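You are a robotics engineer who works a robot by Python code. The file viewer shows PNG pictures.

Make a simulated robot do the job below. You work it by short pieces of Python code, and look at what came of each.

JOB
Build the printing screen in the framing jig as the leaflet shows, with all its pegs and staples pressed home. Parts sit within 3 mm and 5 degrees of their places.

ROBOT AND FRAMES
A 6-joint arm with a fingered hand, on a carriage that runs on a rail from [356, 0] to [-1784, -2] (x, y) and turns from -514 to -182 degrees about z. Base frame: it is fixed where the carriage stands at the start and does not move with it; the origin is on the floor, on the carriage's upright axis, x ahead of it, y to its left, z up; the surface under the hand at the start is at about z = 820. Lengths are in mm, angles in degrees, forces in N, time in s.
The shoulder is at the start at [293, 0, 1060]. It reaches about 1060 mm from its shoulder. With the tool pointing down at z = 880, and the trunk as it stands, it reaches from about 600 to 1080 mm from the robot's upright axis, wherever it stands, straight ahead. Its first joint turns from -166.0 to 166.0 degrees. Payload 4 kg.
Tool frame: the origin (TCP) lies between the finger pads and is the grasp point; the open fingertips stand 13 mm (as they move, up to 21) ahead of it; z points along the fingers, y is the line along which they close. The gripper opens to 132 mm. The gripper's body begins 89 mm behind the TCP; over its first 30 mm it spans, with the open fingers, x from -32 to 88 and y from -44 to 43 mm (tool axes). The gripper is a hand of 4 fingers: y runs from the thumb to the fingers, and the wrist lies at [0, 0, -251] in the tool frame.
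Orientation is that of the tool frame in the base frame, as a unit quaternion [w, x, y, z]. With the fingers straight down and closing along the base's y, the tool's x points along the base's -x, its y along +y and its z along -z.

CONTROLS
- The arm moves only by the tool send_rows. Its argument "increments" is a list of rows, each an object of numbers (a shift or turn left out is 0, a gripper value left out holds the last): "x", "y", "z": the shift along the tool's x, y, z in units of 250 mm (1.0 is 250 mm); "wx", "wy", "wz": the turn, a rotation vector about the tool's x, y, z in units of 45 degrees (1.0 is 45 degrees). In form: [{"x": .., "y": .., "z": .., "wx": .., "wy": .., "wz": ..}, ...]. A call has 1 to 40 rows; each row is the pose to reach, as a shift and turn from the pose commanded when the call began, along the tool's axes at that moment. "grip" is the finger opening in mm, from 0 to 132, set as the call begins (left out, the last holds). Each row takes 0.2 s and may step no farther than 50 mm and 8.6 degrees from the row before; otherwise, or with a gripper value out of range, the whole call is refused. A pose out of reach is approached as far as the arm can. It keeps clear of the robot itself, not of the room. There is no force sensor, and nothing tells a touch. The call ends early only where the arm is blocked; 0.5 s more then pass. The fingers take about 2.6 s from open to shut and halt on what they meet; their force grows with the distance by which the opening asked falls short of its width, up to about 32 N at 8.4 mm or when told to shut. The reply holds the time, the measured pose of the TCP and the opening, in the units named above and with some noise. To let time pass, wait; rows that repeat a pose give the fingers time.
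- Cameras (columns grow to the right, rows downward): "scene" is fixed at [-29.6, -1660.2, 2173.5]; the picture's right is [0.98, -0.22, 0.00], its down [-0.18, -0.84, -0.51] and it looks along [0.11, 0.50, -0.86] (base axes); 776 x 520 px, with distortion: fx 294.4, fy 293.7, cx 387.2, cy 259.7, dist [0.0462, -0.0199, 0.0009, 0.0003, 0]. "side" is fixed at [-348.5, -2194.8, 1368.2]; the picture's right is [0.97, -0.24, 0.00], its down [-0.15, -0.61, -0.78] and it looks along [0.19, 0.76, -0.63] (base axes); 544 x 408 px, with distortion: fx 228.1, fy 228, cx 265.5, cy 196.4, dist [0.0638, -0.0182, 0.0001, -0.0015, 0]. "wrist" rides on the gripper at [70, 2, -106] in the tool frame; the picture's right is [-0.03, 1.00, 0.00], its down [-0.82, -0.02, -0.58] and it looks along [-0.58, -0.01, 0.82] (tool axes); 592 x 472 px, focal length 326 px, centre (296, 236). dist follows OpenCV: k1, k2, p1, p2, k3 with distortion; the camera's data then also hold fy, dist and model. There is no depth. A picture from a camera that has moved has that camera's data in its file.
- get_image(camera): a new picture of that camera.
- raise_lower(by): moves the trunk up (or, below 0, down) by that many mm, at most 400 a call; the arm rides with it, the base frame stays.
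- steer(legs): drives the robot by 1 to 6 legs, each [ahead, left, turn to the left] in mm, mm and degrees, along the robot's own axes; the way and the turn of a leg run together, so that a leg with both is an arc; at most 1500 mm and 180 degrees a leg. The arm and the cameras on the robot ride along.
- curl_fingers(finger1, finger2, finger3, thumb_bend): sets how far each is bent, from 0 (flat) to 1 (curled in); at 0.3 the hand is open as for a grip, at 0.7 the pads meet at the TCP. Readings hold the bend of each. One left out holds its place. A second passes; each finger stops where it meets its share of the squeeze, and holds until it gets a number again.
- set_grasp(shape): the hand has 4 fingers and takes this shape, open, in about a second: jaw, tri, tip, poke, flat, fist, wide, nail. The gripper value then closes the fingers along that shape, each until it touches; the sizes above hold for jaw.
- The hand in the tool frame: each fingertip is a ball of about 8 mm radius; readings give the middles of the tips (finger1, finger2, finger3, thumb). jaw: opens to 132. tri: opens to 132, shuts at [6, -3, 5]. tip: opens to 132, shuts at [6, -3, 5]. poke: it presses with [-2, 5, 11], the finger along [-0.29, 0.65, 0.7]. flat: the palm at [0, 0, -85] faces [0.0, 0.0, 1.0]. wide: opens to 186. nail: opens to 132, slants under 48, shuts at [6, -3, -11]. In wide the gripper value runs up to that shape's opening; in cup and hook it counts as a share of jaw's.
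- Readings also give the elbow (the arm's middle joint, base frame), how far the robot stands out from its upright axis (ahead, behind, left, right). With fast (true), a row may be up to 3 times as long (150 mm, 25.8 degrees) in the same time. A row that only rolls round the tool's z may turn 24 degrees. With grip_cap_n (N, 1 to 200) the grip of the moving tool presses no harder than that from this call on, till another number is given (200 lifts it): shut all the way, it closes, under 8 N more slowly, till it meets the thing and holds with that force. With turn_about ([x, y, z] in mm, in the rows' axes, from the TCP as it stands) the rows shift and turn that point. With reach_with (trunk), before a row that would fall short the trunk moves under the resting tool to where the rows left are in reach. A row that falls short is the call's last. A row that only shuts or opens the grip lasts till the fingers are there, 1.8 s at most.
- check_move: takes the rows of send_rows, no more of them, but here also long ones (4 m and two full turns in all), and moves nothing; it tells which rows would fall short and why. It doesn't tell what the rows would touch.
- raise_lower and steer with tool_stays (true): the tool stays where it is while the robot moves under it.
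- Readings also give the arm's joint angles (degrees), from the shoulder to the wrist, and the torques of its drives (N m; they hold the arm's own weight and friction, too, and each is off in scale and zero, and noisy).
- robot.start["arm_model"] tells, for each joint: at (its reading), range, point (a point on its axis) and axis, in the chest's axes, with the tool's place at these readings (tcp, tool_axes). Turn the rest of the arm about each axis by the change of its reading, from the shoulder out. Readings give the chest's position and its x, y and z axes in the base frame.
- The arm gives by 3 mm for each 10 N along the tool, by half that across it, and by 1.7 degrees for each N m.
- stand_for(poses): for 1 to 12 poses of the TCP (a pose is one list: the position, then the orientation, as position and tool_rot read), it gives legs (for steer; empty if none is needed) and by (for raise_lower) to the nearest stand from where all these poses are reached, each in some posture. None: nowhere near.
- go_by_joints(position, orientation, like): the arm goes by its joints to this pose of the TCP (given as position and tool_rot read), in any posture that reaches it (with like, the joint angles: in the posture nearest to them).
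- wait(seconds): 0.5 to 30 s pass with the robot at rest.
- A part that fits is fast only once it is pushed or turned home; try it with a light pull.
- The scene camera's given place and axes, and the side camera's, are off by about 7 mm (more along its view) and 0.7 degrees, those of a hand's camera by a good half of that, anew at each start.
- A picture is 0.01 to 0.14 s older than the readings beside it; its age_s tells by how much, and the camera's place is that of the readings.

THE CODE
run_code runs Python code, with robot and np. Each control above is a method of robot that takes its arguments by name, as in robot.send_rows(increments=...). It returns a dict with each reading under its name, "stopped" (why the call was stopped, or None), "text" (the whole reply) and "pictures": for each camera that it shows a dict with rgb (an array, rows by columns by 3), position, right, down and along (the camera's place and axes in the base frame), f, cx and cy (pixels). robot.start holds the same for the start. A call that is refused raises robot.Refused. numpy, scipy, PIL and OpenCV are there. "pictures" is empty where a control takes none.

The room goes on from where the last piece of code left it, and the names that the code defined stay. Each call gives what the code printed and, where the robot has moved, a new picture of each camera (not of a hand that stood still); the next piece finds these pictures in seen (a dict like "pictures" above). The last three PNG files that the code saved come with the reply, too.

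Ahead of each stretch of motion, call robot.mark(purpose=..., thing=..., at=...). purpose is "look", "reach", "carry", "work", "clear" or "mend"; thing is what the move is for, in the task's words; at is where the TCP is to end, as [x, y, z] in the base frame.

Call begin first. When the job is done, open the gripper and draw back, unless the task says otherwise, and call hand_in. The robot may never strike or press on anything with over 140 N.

Request:
begin()

```text
The code runs in /workdir/runs/start0.
clock: 0.0
position: [707.0, 242.8, 1083.1]
tool_rot: [0.0, -0.001, 1.0, 0.0]
gripper_width: 131.9
shape: jaw
bend: [0.3, 0.3, 0.3, 0.3]
fingertips: [[17.6, 75.1, 4.8], [-18.2, 73.8, 5.0], [-17.6, -73.6, 4.8], [18.3, -74.4, 4.4]]
joint angles: [-30.4, 11.9, 0.0, 104.6, 0.0, 63.6, -59.6]
joint torques: [0.06, -16.47, -1.12, -8.98, -0.17, 0.02, 0.0]
elbow: [401.8, 65.6, 1466.6]
trunk travel left (down, up): [-375.0, 253.0]
robot x, y, heading: [-0.6, 1.3, 0.1]
stands out: [767.0, 2014.0, 326.0, 238.0]
chest position: [293.5, -0.1, 1060.3]
chest axes: [[1.0, 0.0, 0.0], [0.0, 1.0, 0.0], [0.0, 0.0, 1.0]]
at 0 s; pictures: scene, wrist, side
```

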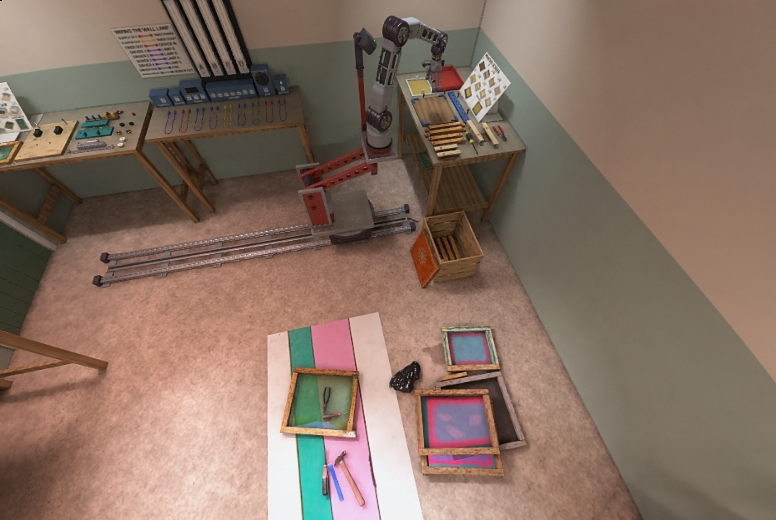

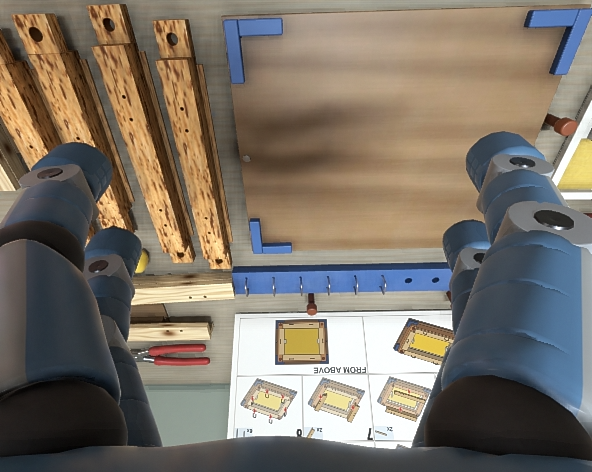

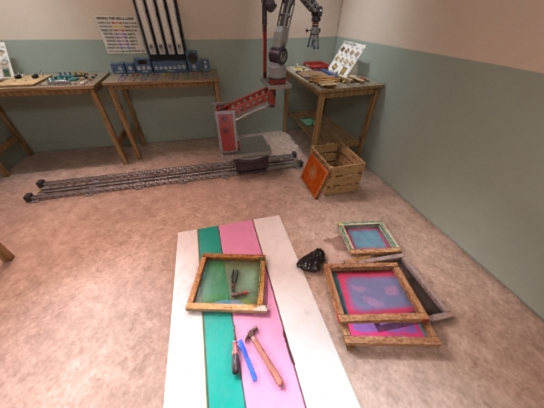

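```python
from PIL import Image
import json
print(robot.start.keys())
print(robot.start['arm_model'])
for k,v in robot.start['pictures'].items():
    print(k,{a:b for a,b in v.items() if a!='rgb'}, v['rgb'].shape)
P=robot.start['pictures']
Image.fromarray(P['scene']['rgb']).crop((380,20,540,180)).resize((1120,1120),Image.LANCZOS).save('a.png')
Image.fromarray(P['wrist']['rgb']).rotate(180).resize((1480,1180),Image.LANCZOS).save('b.png')
Image.fromarray(P['side']['rgb']).crop((270,10,400,120)).resize((1170,990),Image.LANCZOS).save('c.png')
```

```text
dict_keys(['stopped', 'text', 'clock', 'position', 'tool_rot', 'gripper_width', 'shape', 'bend', 'fingertips', 'joint angles', 'joint torques', 'elbow', 'trunk travel left (down, up)', 'robot x, y, heading', 'stands out', 'chest position', 'chest axes', 'pictures', 'arm_model'])
{'at': [-30.36, 11.85, 0.0, 104.59, -0.01, 63.56, -59.64], 'range': [[-164.0, 164.0], [-84.0, 118.0], [0.0, 0.0], [2.0, 147.0], [-164.0, 164.0], [-115.0, 115.0], [-172.0, 172.0]], 'point': [[0.0, 0.0, -162.5], [0.0, 0.0, 0.0], [22.5, 13.2, 124.5], [109.0, 63.8, 406.7], [217.3, 127.3, 389.0], [414.8, 243.0, 275.2], [414.8, 243.0, 205.2]], 'axis': [[0.0, 0.0, -1.0], [-0.5055, 0.8628, 0.0], [0.0, 0.0, 0.0], [-0.5055, 0.8628, 0.0], [0.7726, 0.4526, -0.4452], [-0.5055, 0.8628, -0.0001], [0.0001, -0.0001, -1.0]], 'slides': [False, False, False, False, False, False, False], 'tcp': [414.9, 243.0, 23.8], 'tool_axes': [[-1.0, 0.0, -0.0001], [0.0, 1.0, -0.0001], [0.0001, -0.0001, -1.0]]}
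scene {'position': array([  -29.6, -1660.2,  2173.5]), 'right': array([ 0.9766, -0.2151,  0.    ]), 'down': array([-0.185 , -0.8402, -0.5097]), 'along': array([ 0.1096,  0.4978, -0.8604]), 'f': 294.4, 'cx': 387.2, 'cy': 259.7, 'fy': 293.7, 'dist': array([ 0.0462, -0.0199,  0.0009,  0.0003,  0.    ]), 'model': 'radial', 'age_s': 0.107} (520, 776, 3)
wrist {'position': array([ 638.5,  245.6, 1189.6]), 'right': array([2.540e-02, 9.997e-01, 2.000e-04]), 'down': array([ 0.8157, -0.0209,  0.578 ]), 'along': array([ 0.5779, -0.0146, -0.816 ]), 'f': 326.2, 'cx': 296.0, 'cy': 236.0, 'age_s': 0.034} (472, 592, 3)
side {'position': array([ -348.5, -2194.8,  1368.2]), 'right': array([ 0.9699, -0.2436,  0.    ]), 'down': array([-0.1525, -0.6072, -0.7798]), 'along': array([ 0.19  ,  0.7563, -0.626 ]), 'f': 228.1, 'cx': 265.5, 'cy': 196.4, 'fy': 228.0, 'dist': array([ 0.0638, -0.0182,  0.0001, -0.0015,  0.    ]), 'model': 'radial', 'age_s': 0.118} (408, 544, 3)
at 0 s; pictures: a.png, b.png, c.png
```

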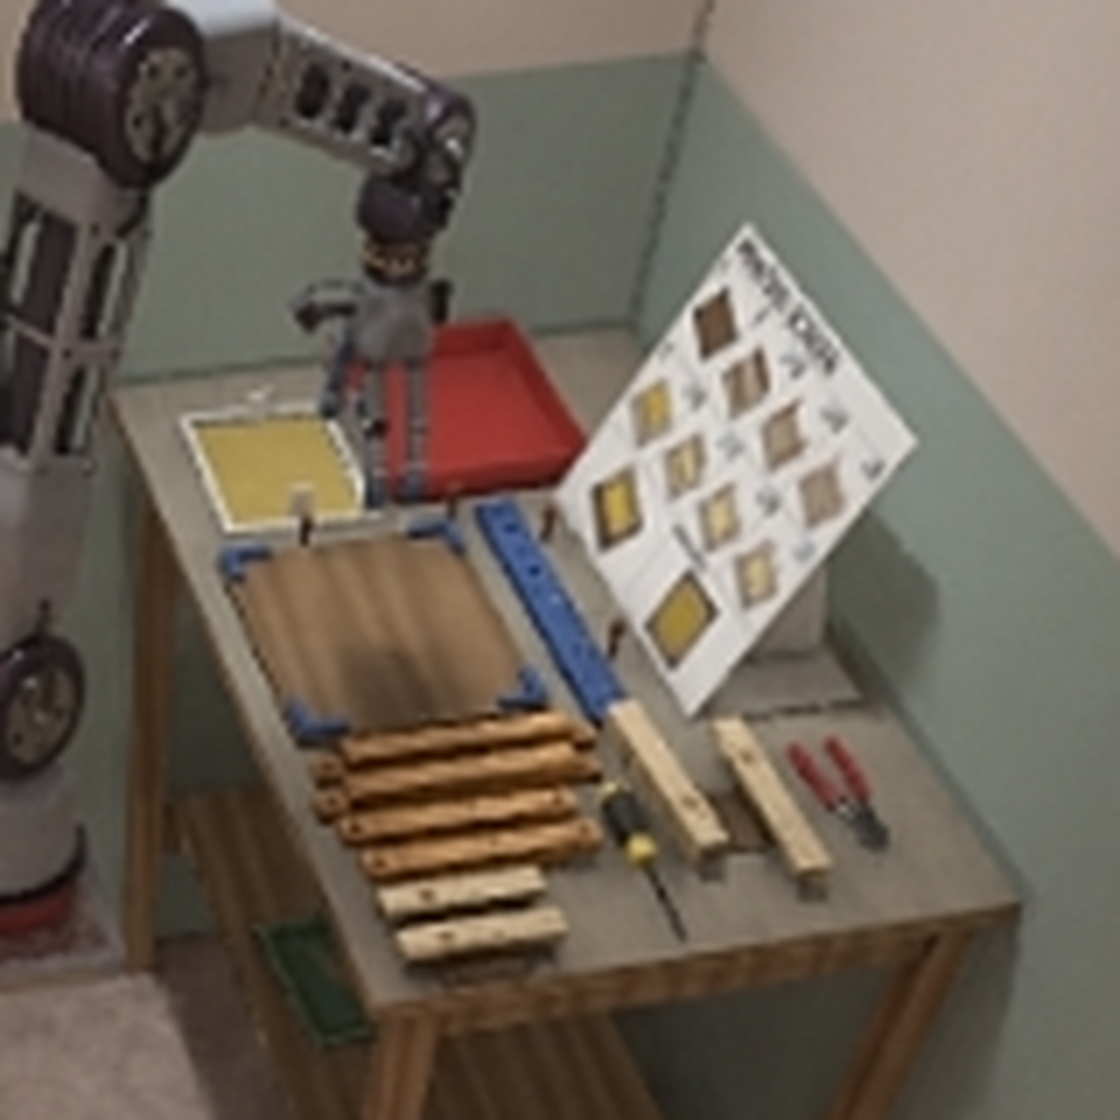

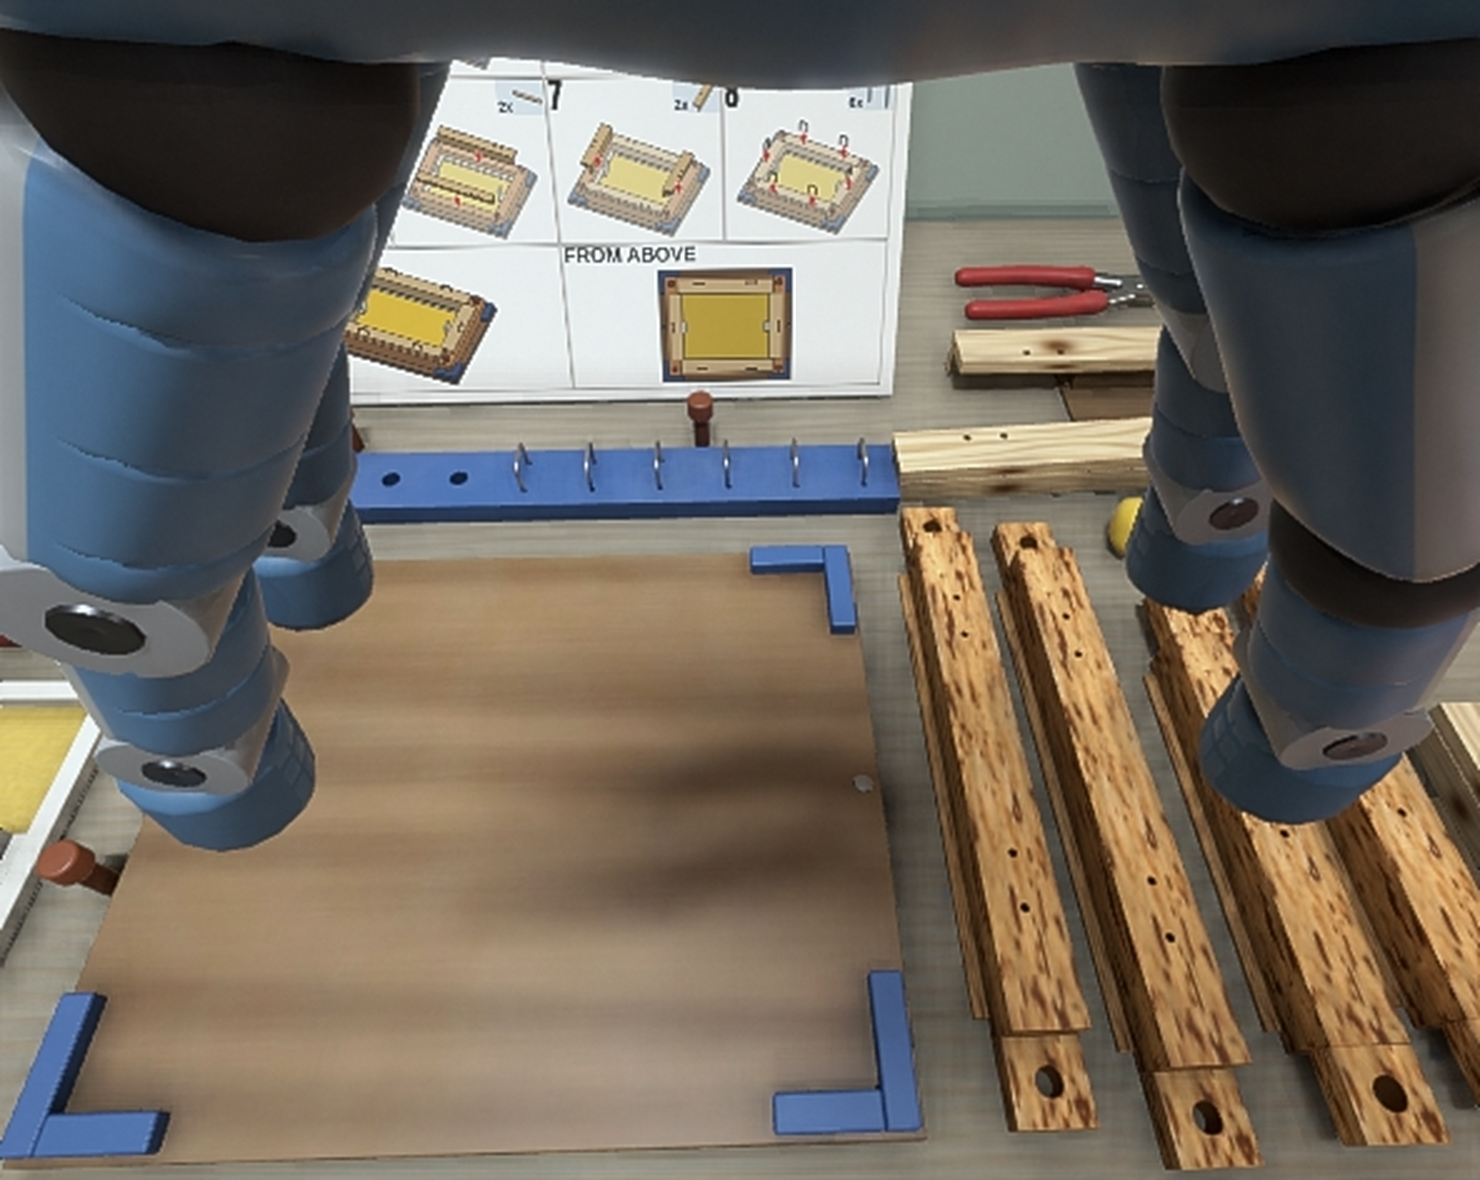

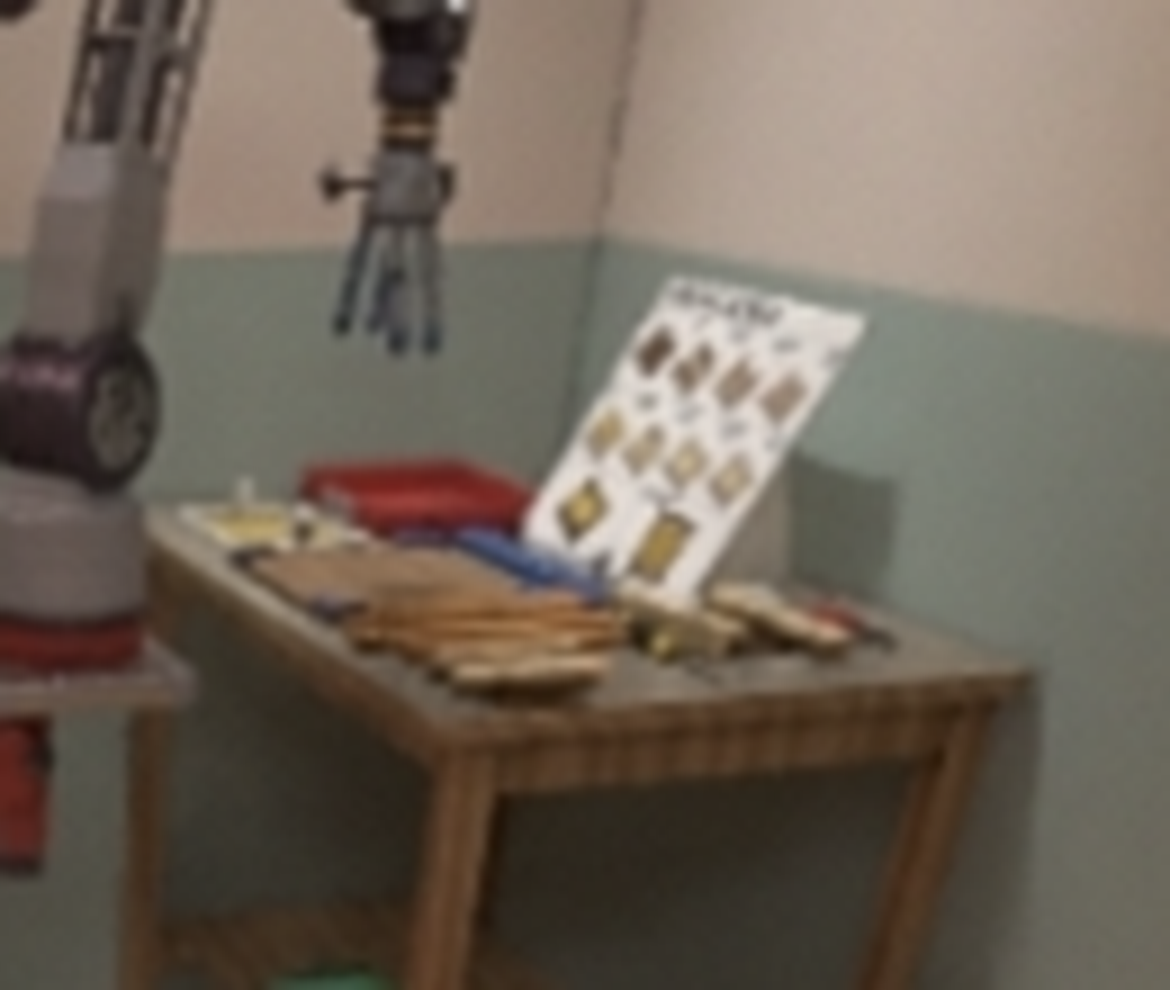

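```python
import cv2, time
from scipy.spatial.transform import Rotation as Rot, Slerp
from PIL import Image, ImageDraw
np.set_printoptions(precision=2,suppress=True,linewidth=160)
def q2R(q): return Rot.from_quat([q[1],q[2],q[3],q[0]]).as_matrix()
def R2q(R):
    q=Rot.from_matrix(R).as_quat(); return [q[3],q[0],q[1],q[2]]
def camR(c):
    M=np.array([c['right'],c['down'],c['along']]).T
    U,S,Vt=np.linalg.svd(M); return U@Vt
def Kof(c): return np.array([[c['f'],0,c['cx']],[0,c.get('fy',c['f']),c['cy']],[0,0,1.]])
def ray(c,uv):
    uv=np.array(uv,float).reshape(-1,1,2)
    n=cv2.undistortPoints(uv,Kof(c),np.array(c.get('dist',np.zeros(5)),float)).reshape(-1,2)
    d=np.c_[n,np.ones(len(n))]@camR(c).T
    return d/np.linalg.norm(d,axis=1,keepdims=True)
def onz(c,uv,z):
    d=ray(c,uv); p=np.array(c['position'])
    return (p+d*((z-p[2])/d[:,2])[:,None]).squeeze()
def proj(c,X):
    X=np.array(X,float).reshape(-1,3)
    Y=(X-np.array(c['position']))@camR(c)
    uv,_=cv2.projectPoints(Y.reshape(-1,1,3),np.zeros(3),np.zeros(3),Kof(c),np.array(c.get('dist',np.zeros(5)),float))
    return uv.reshape(-1,2).squeeze()
def tri(obs):
    A=np.zeros((3,3));b=np.zeros(3)
    for c,uv in obs:
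        d=ray(c,uv)[0];M=np.eye(3)-np.outer(d,d);A+=M;b+=M@np.array(c['position'])
    X=np.linalg.solve(A,b)
    return X,[proj(c,X)-np.array(uv) for c,uv in obs]
S=P['scene'];W0=P['wrist'];SD=P['side']
def sa(x,y): return (380+x/7-.5,20+y/7-.5)
def sc(x,y): return (270+x/9-.5,10+y/9-.5)
def wb(x,y): return (592-x/2.5-.5,472-y/2.5-.5)
for n,a,c in [('leaf top left',(748,225),(672,278)),('leaf top right',(917,440),(866,316)),('leaf bl',(553,495),(520,540)),('leaf br',(692,715),(690,610))]:
    print(n,tri([(S,sa(*a)),(SD,sc(*c))]))
for n,a in [('jig1',(0,1165)),('jig2',(925,1138)),('jig3',(850,548)),('leafbr',(892,395)),('rack',(897,510)),('peg',(702,445)),('peg',(110,890))]:
    print(n,onz(W0,wb(*a),822))
for n,a in [('table',(105,390)),('table',(372,1010)),('table',(1020,905)),('table',(630,325)),('mesh',(180,415)),('mesh',(228,533)),('mesh',(385,515)),('peg',(303,545)),('peg',(450,515)),('peg',(545,540)),('peg',(610,655)),('bar',(400,950)),('bar',(565,925)),('bar',(820,880)),('bar',(715,850))]:
    print(n,onz(S,sa(*a),822))
r=robot.get_image(camera='wrist'); print(r.keys()); print(r['text'])
```

```text
leaf top left (array([1165.2 ,  471.27, 1103.95]), [array([1.56, 0.29]), array([-1.08, -0.06])])
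leaf top right (array([1170.38,   78.26, 1102.9 ]), [array([1.43, 0.25]), array([-1.04,  0.  ])])
leaf bl (array([1027.27,  486.64,  844.93]), [array([1.89, 0.43]), array([-1.35, -0.16])])
leaf br (array([1037.29,   85.73,  843.99]), [array([2.08, 0.46]), array([-1.56, -0.12])])
jig1 [645.86 517.56 822.  ]
jig2 [645.41 175.82 822.  ]
jig3 [925.78 174.63 822.  ]
leafbr [1053.87  133.28  822.  ]
rack [953.63 143.78 822.  ]
peg [1010.58  259.4   822.  ]
peg [744.26 518.39 822.  ]
table [586.4 856.  822. ]
table [ 592.35 -224.74  822.  ]
table [1241.29 -225.18  822.  ]
table [1241.61  851.77  822.  ]
mesh [660.44 785.11 822.  ]
mesh [655.37 544.38 822.  ]
mesh [836.53 538.44 822.  ]
peg [731.01 503.86 822.  ]
peg [907.68 521.97 822.  ]
peg [995.77 452.28 822.  ]
peg [994.64 238.64 822.  ]
bar [ 642.24 -151.56  822.  ]
bar [ 807.37 -153.13  822.  ]
bar [1070.01 -147.49  822.  ]
bar [987.42 -82.42 822.  ]
dict_keys(['stopped', 'text', 'taken', 'pictures'])
taken
at 0 s; pictures: none, as the robot has not moved
```

```python
def grab(cam='wrist',n=6):
    cs=[robot.get_image(camera=cam)['pictures'][cam] for i in range(n)]
    c=dict(cs[0])
    c['rgb']=np.mean([x['rgb'].astype(float) for x in cs],0)
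    for k in ['position','right','down','along']:
        c[k]=np.mean([x[k] for x in cs],0)
    c['sd']=np.std([x['position'] for x in cs],0)
    c['all']=[(x['position'],x['along']) for x in cs]
    return c
def show(c,name,box=None,s=2.5,rot=False,pts=None,gamma=1.0,lines=None):
    im=np.clip(c['rgb'],0,255)
    if gamma!=1: im=255*(im/255.)**gamma
    im=Image.fromarray(im.astype(np.uint8))
    if box is None: box=(0,0,im.width,im.height)
    box=[int(b) for b in box]
    im=im.crop(box); im=im.resize((int(im.width*s),int(im.height*s)),Image.BICUBIC)
    d=ImageDraw.Draw(im)
    f=lambda u:((u[0]+.5-box[0])*s,(u[1]+.5-box[1])*s)
    if pts is not None:
        for u in np.array(pts).reshape(-1,2):
            x,y=f(u); d.line([x-4,y,x+4,y],fill=(255,0,255)); d.line([x,y-4,x,y+4],fill=(255,0,255))
    if lines is not None:
        for L in lines:
            d.line([f(u) for u in L],fill=(0,255,0))
    if rot: im=im.rotate(180)
    im.save(name); return im
t=time.time()
W0=grab('wrist',8);print(time.time()-t);print(W0['position'],W0['sd']); 
for a in W0['all']: print(a[0],a[1]*100)
S=grab('scene',16)
show(S,'a.png',(395,45,530,170),s=9)
show(W0,'b.png',(0,0,260,290),s=4.5,rot=True)
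show(W0,'c.png',(220,250,460,450),s=6,rot=True)
```

```text
4.8804497718811035
[ 638.5  245.6 1189.6] [0. 0. 0.]
[ 638.5  245.6 1189.6] [ 57.79  -1.46 -81.6 ]
[ 638.5  245.6 1189.6] [ 57.79  -1.46 -81.6 ]
[ 638.5  245.6 1189.6] [ 57.79  -1.46 -81.6 ]
[ 638.5  245.6 1189.6] [ 57.79  -1.46 -81.6 ]
[ 638.5  245.6 1189.6] [ 57.79  -1.46 -81.6 ]
[ 638.5  245.6 1189.6] [ 57.79  -1.46 -81.6 ]
[ 638.5  245.6 1189.6] [ 57.79  -1.46 -81.6 ]
[ 638.5  245.6 1189.6] [ 57.79  -1.46 -81.6 ]
at 0 s; pictures: a.png, b.png, c.png
```

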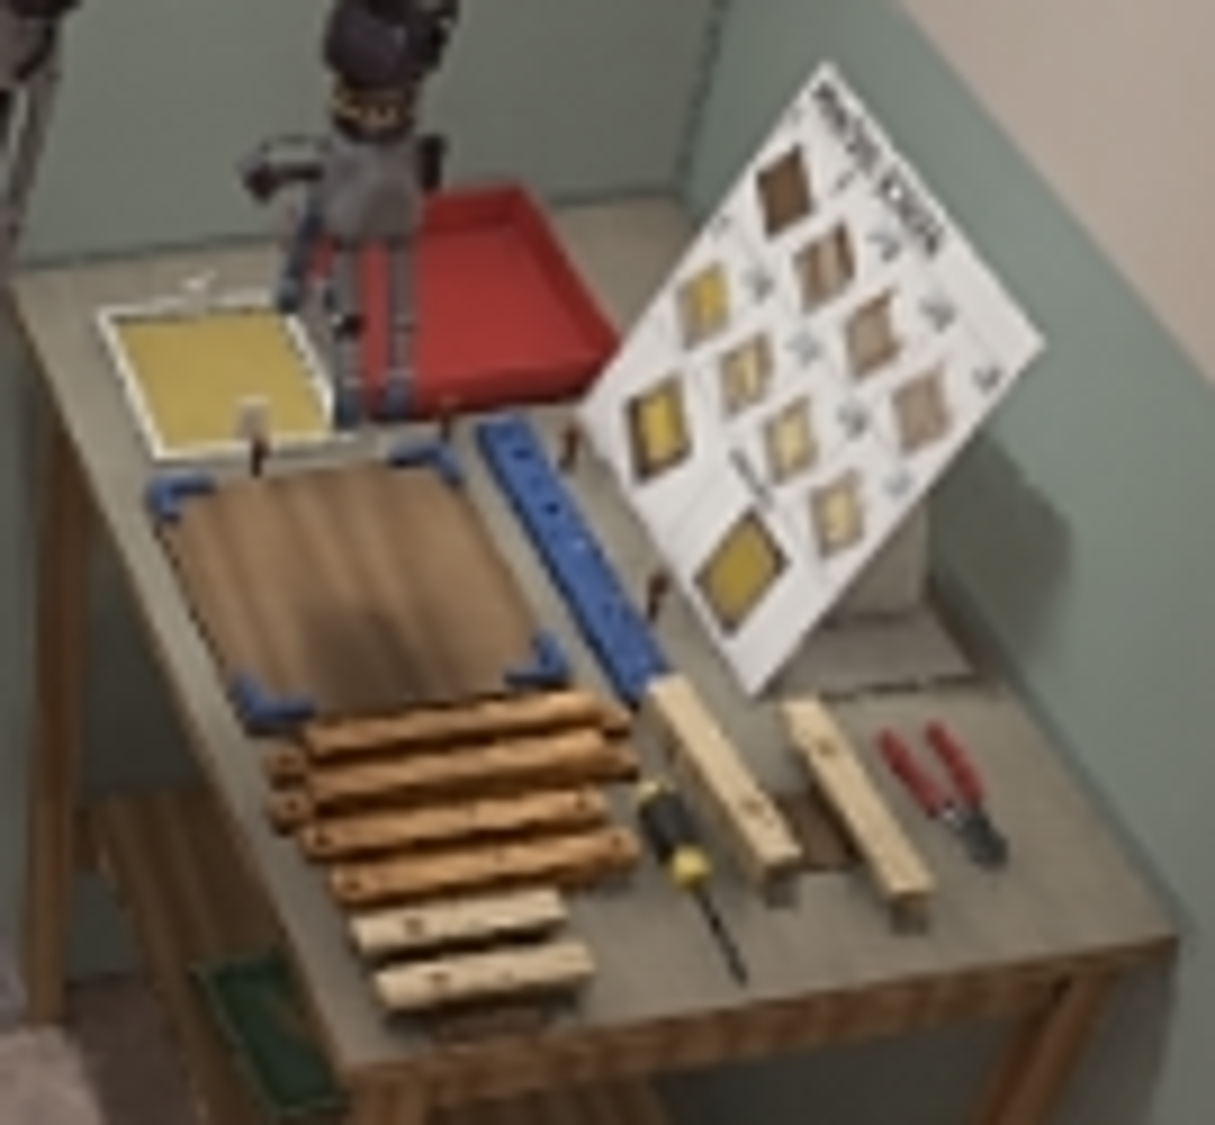

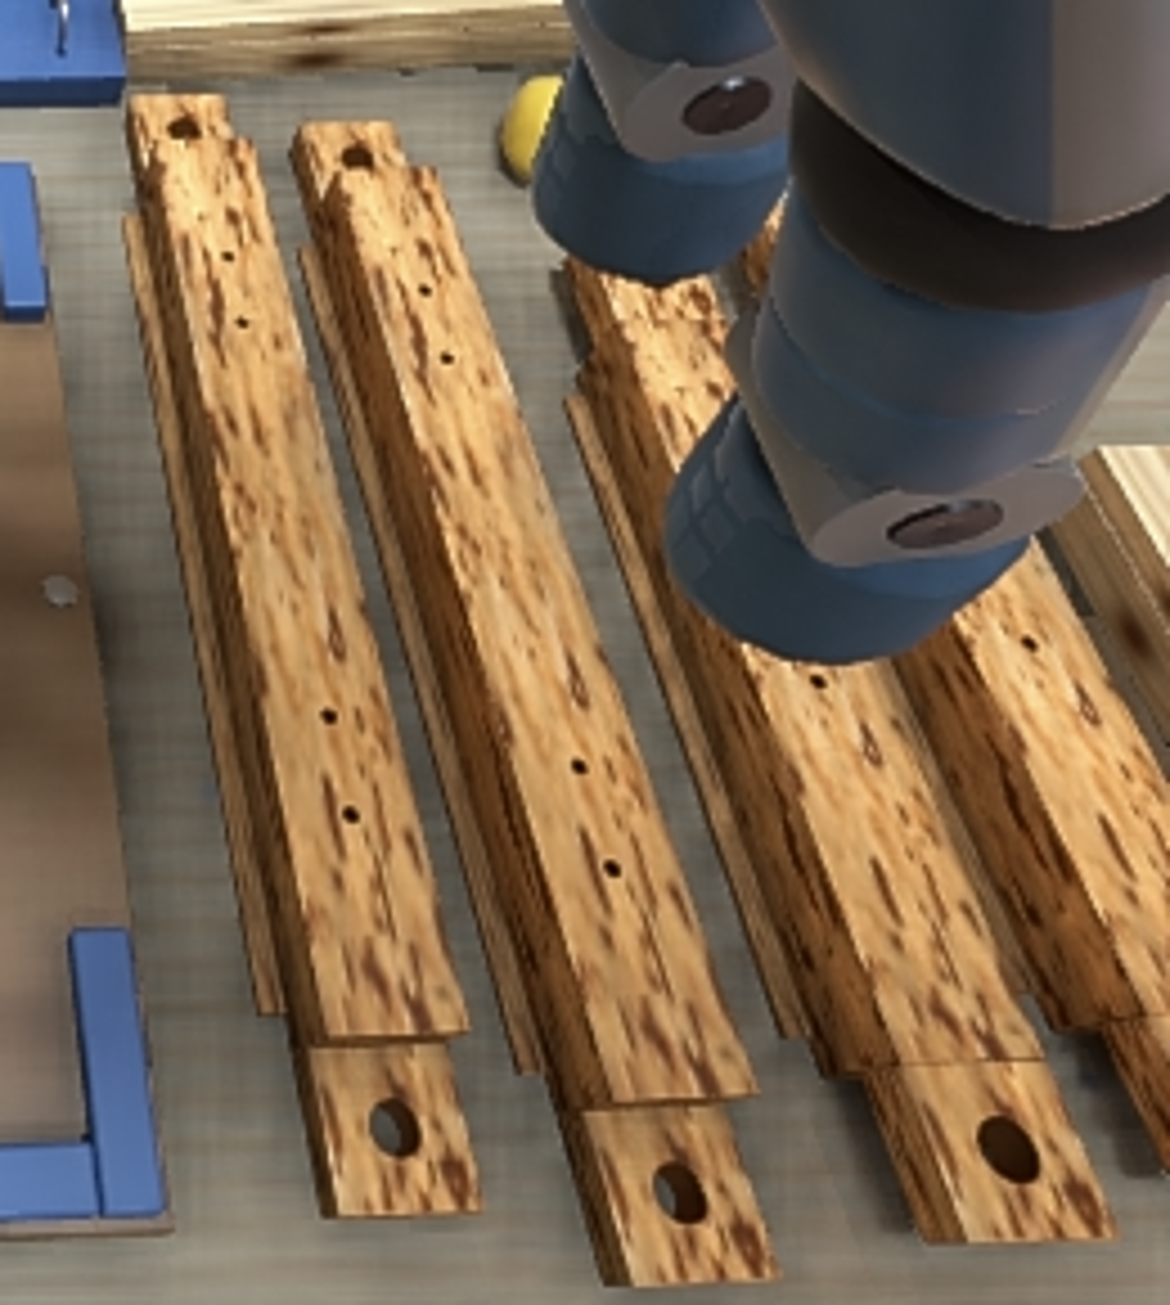

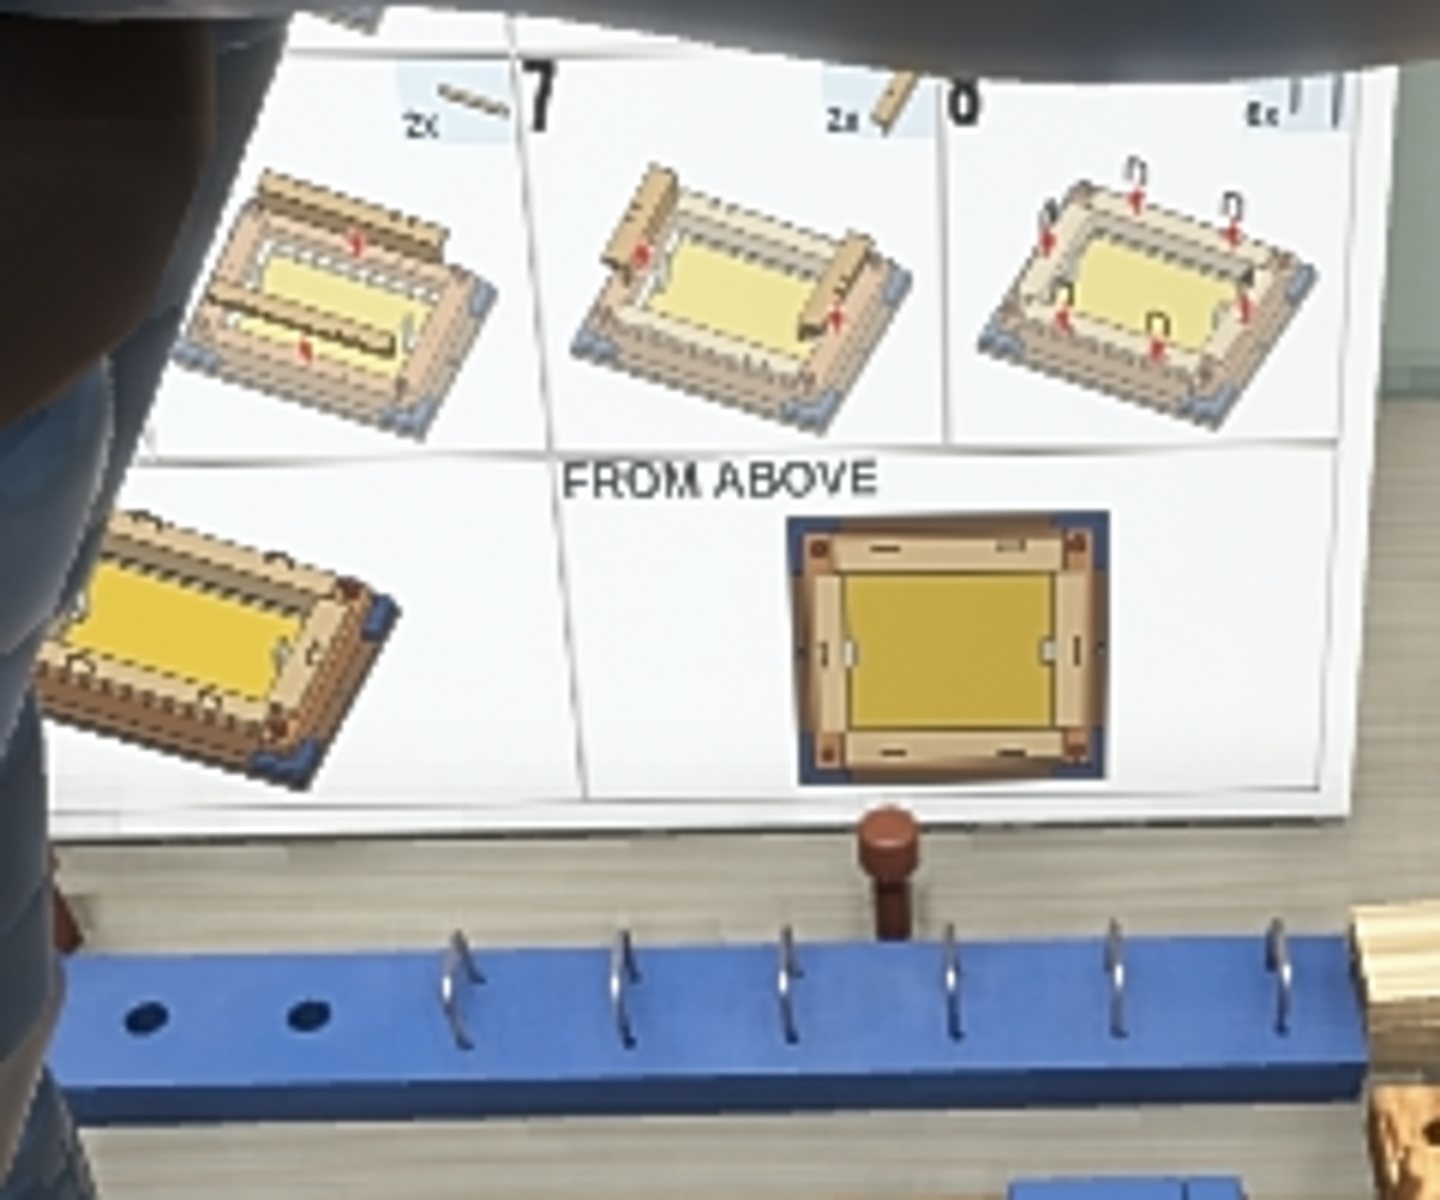

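```python
R0=np.diag([-1.,1,-1])
def Rz(a): return Rot.from_euler('z',a,degrees=True).as_matrix()
def Ry(a): return Rot.from_euler('y',a,degrees=True).as_matrix()
def Rx(a): return Rot.from_euler('x',a,degrees=True).as_matrix()
def ori(yaw=0,tilt=0,roll=0): return Rz(yaw)@Ry(-tilt)@Rx(roll)@R0
CP=np.array([708.0,243.0,1083.6]); CR=R0.copy()
LOG=[]; V={'W0':W0}
def ang(A,B): return np.degrees(np.linalg.norm(Rot.from_matrix(A.T@B).as_rotvec()))
def path(wps,v=40,w=7.5,vend=None,blend=25,start=None):
    # wps: list of (pos,R or None); gives dense poses, corner-rounded, eased
    p0,r0=(CP,CR) if start is None else start
    pts=[(np.array(p0,float),r0)]
    for p,r in wps: pts.append((np.array(p,float),pts[-1][1] if r is None else r))
    Ps=[];Qs=[]
    for (a,ra),(b,rb) in zip(pts[:-1],pts[1:]):
        L=max(np.linalg.norm(b-a),ang(ra,rb)*v/w,1e-3); n=max(2,int(np.ceil(L/0.5)))
        s=np.arange(n)/n
        Ps.append(a+(b-a)*s[:,None]); Qs.append(Slerp([0,1],Rot.from_matrix([ra,rb]))(s).as_quat())
    Ps.append(pts[-1][0][None]);Qs.append(Rot.from_matrix(pts[-1][1]).as_quat()[None])
    Ps=np.vstack(Ps);Qs=np.vstack(Qs)
    for i in range(1,len(Qs)):
        if Qs[i]@Qs[i-1]<0: Qs[i]*=-1
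    N=len(Ps)
    if len(wps)>1 and blend>0:
        cp=np.vstack([np.zeros(3),np.cumsum(Ps,0)]);cq=np.vstack([np.zeros(4),np.cumsum(Qs,0)])
        i=np.arange(N);h=np.minimum(np.minimum(i,N-1-i),int(blend*2))
        Ps=(cp[i+h+1]-cp[i-h])/(2*h+1)[:,None];Qs=(cq[i+h+1]-cq[i-h]);Qs/=np.linalg.norm(Qs,axis=1,keepdims=True)
    RR=Rot.from_quat(Qs)
    ds=np.maximum(np.linalg.norm(np.diff(Ps,axis=0),axis=1),np.degrees((RR[:-1].inv()*RR[1:]).magnitude())*v/w)
    s=np.r_[0,np.cumsum(ds)];L=s[-1]
    acc=14.; ve=min(v,8 if vend is None else vend); vs=min(v,10)
    vv=np.minimum(v,np.minimum(np.sqrt(vs**2+2*acc*s),np.sqrt(ve**2+2*acc*0.6*(L-s))))
    t=np.r_[0,np.cumsum(ds/((vv[1:]+vv[:-1])/2))]
    n=max(1,int(np.ceil(t[-1])))
    idx=np.clip(np.searchsorted(t,np.arange(1,n+1)/n*t[-1]-1e-9),0,N-1); idx[-1]=N-1
    return [(Ps[i],RR[i].as_matrix()) for i in idx]
def rows_of(poses,start=None):
    p0,r0=(CP,CR) if start is None else start
    out=[]
    for p,r in poses:
        d=r0.T@(p-p0)/250; w=np.degrees(Rot.from_matrix(r0.T@r).as_rotvec())/45
        out.append(dict(x=float(d[0]),y=float(d[1]),z=float(d[2]),wx=float(w[0]),wy=float(w[1]),wz=float(w[2])))
    return out
def report(r):
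    global LAST
    LAST=r
    mp=np.array(r['position']);mr=q2R(r['tool_rot'])
    LOG.append((CP.copy(),CR.copy(),r))
    print('t',r['clock'],'cmd',CP,'meas-cmd',mp-CP,'rot',np.degrees(Rot.from_matrix(mr@CR.T).as_rotvec()),'grip',r['gripper_width'],'stopped',r['stopped'])
    print('  joints',r['joint angles'],'torq',r['joint torques'])
def send(poses,**kw):
    global CP,CR
    r=None
    while len(poses):
        ch=poses[:40];poses=poses[40:]
        r=robot.send_rows(increments=rows_of(ch),**kw)
        if r['stopped']:
            print('STOPPED',r['text']); 
            CP=np.array(r['position']);CR=q2R(r['tool_rot']); report(r); return r
        CP=np.array(ch[-1][0]);CR=ch[-1][1]
    report(r); return r
def go(wps,v=40,w=7.5,vend=None,blend=25,hold=0,**kw):
    ps=path(wps,v,w,vend,blend); ps+= [ps[-1]]*hold
    return send(ps,**kw)
def chk(wps):
    print(robot.check_move(increments=rows_of([(np.array(p,float),r) for p,r in wps]))['text'])
CAMT=np.array([70,2,-106.])
Rl=ori(0,37); pl=np.array([850,282,1190.])-Rl@CAMT
print(pl); chk([(pl,Rl)])
robot.mark(purpose='look',thing='the leaflet',at=pl.tolist())
r=go([(pl,Rl)])
print(r['text'])
V['L']=grab('wrist',4)
show(V['L'],'a.png',rot=True)
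```

```text
[ 969.7   280.   1147.47]
every row is in reach
fingertips at the last pose, as now bent (base frame): [[958.0, 354.0, 1133.0], [987.0, 354.0, 1154.0], [987.0, 206.0, 1154.0], [958.0, 206.0, 1133.0]]
t 2.5 cmd [ 969.7   280.   1147.47] meas-cmd [ 0.5  -0.7  -1.07] rot [-0.29  0.28 -0.22] grip 131.9 stopped None
  joints [-28.1, 26.6, 0.0, 80.5, -25.0, 42.4, -47.9] torq [0.34, -23.65, -1.33, -9.64, -0.54, -0.58, 0.04]
clock: 2.5
position: [970.2, 279.3, 1146.4]
tool_rot: [0.315, 0.001, 0.949, -0.003]
gripper_width: 131.9
shape: jaw
bend: [0.3, 0.3, 0.3, 0.3]
fingertips: [[17.6, 75.1, 4.8], [-18.2, 73.8, 5.0], [-17.6, -73.6, 4.8], [18.3, -74.4, 4.4]]
joint angles: [-28.1, 26.6, 0.0, 80.5, -25.0, 42.4, -47.9]
joint torques: [0.34, -23.65, -1.33, -9.64, -0.54, -0.58, 0.04]
elbow: [492.2, 104.5, 1422.5]
joints allow a turn about the tool's z of: [220.0, -120.0]
trunk travel left (down, up): [-375.0, 253.0]
robot x, y, heading: [-0.6, 1.3, 0.1]
stands out: [1000.0, 2014.0, 363.0, 238.0]
chest position: [293.5, -0.1, 1060.3]
chest axes: [[1.0, 0.0, 0.0], [0.0, 1.0, 0.0], [0.0, 0.0, 1.0]]
at 2 s; pictures: scene, wrist, side, a.png
```

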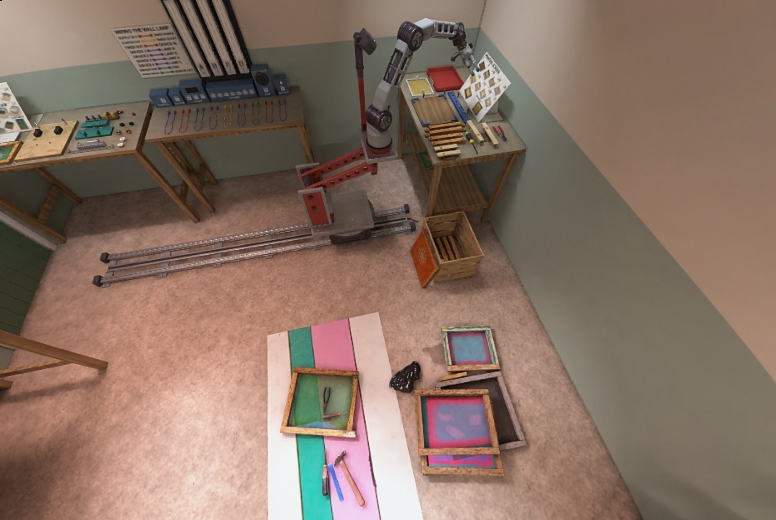

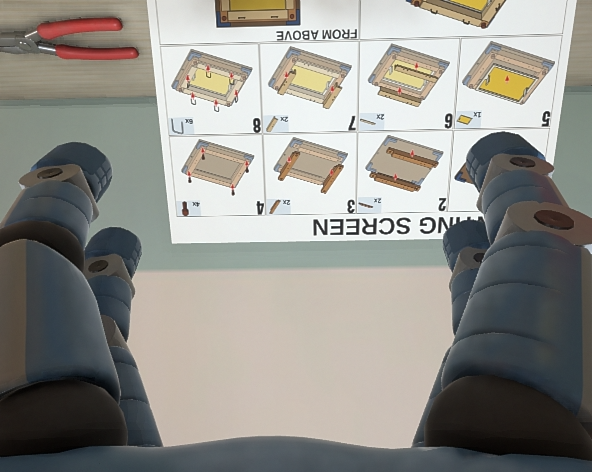

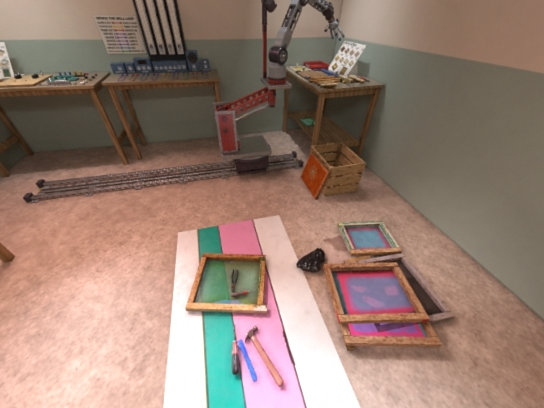

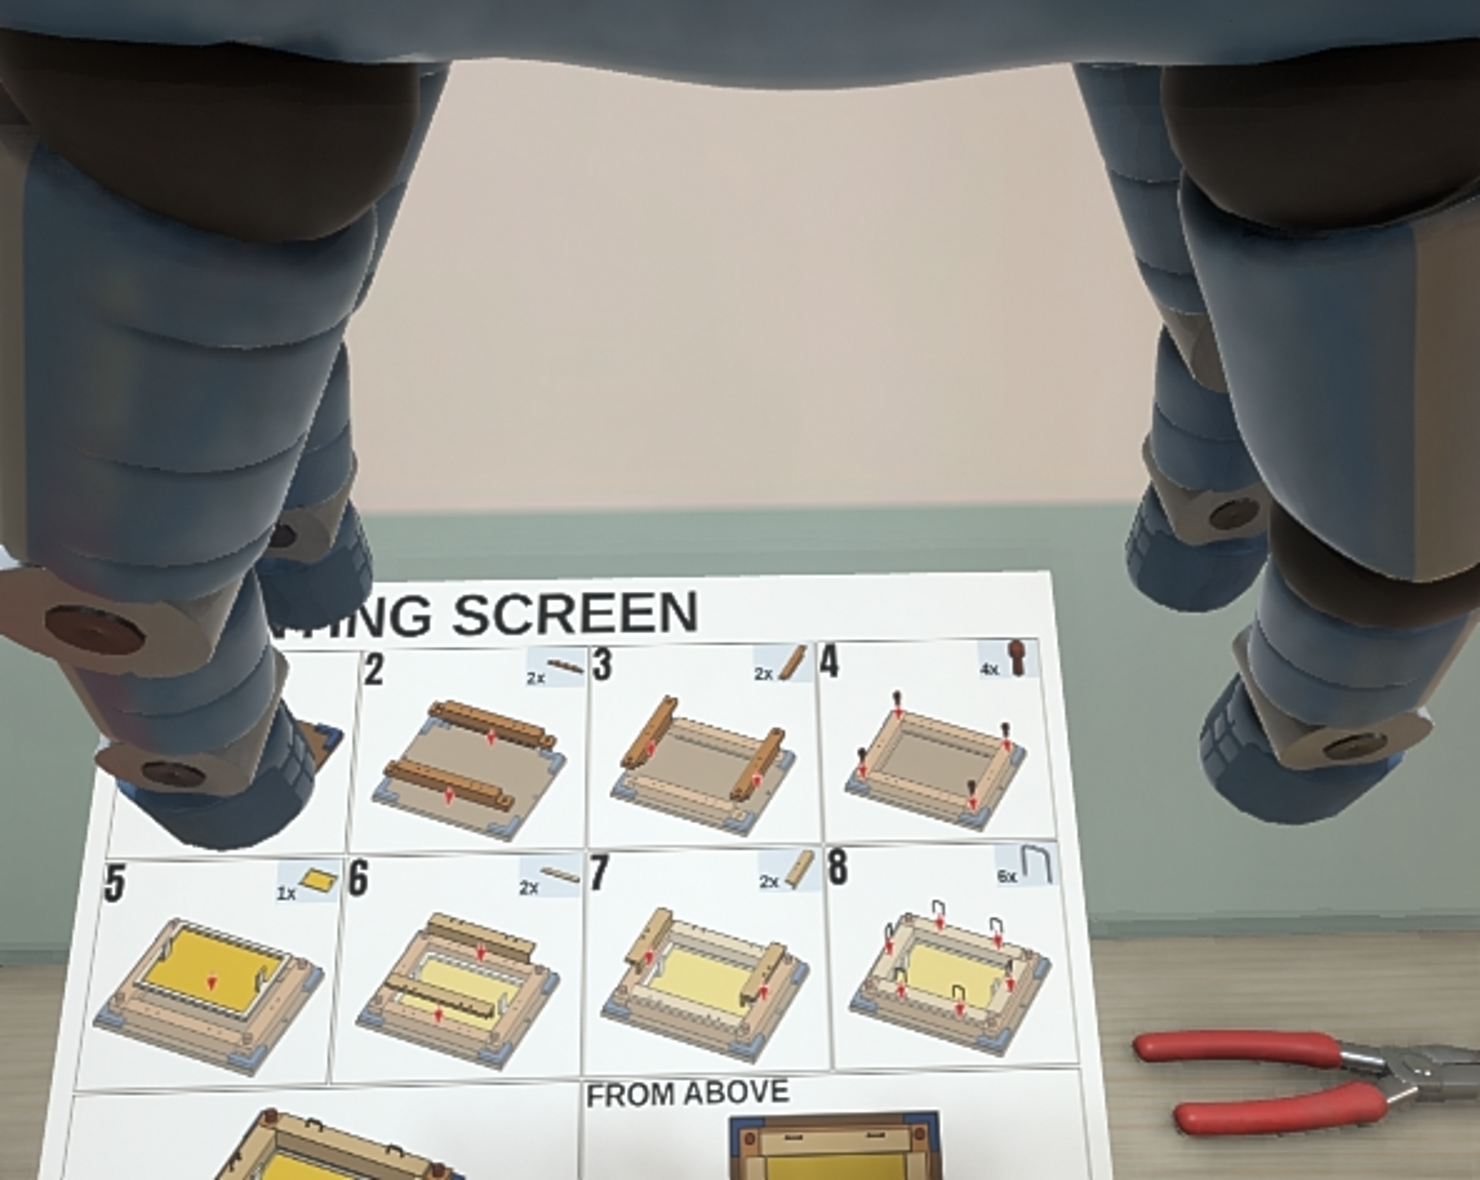

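```python
V['L']=grab('wrist',10)
show(V['L'],'a.png',(165,125,460,222),s=6,rot=True)
show(V['L'],'b.png',(350,0,570,135),s=7.5,rot=True)
show(V['L'],'c.png',(150,0,370,135),s=7.5,rot=True)
def ct(c,p,R): return R.T@(np.array(c['position'])-p), R.T@camR(c)
print(ct(V['L'],CP,CR)); print(ct(V['L'],np.array(r['position']),q2R(r['tool_rot'])))
print(ct(W0,np.array([708,243,1083.6]),R0)); print(ct(W0,np.array(robot.start['position']),q2R(robot.start['tool_rot'])))
print(np.degrees(Rot.from_matrix(ct(V['L'],CP,CR)[1]@ct(W0,np.array([708,243,1083.6]),R0)[1].T).as_rotvec()))
S=grab('scene',12)
```

```text
(array([  68.8,    3.5, -105.6]), array([[-0.02, -0.82, -0.57],
       [ 1.  , -0.02, -0.02],
       [ 0.  , -0.57,  0.82]]))
(array([  69.07,    3.53, -106.45]), array([[-0.02, -0.82, -0.58],
       [ 1.  , -0.02, -0.01],
       [-0.  , -0.58,  0.82]]))
(array([  69.5,    2.6, -106. ]), array([[-0.03, -0.82, -0.58],
       [ 1.  , -0.02, -0.01],
       [-0.  , -0.58,  0.82]]))
(array([  68.49,    2.94, -106.5 ]), array([[-0.03, -0.82, -0.58],
       [ 1.  , -0.02, -0.02],
       [-0.  , -0.58,  0.82]]))
[ 0.25  0.26 -0.08]
at 2 s; pictures: a.png, b.png, c.png
```

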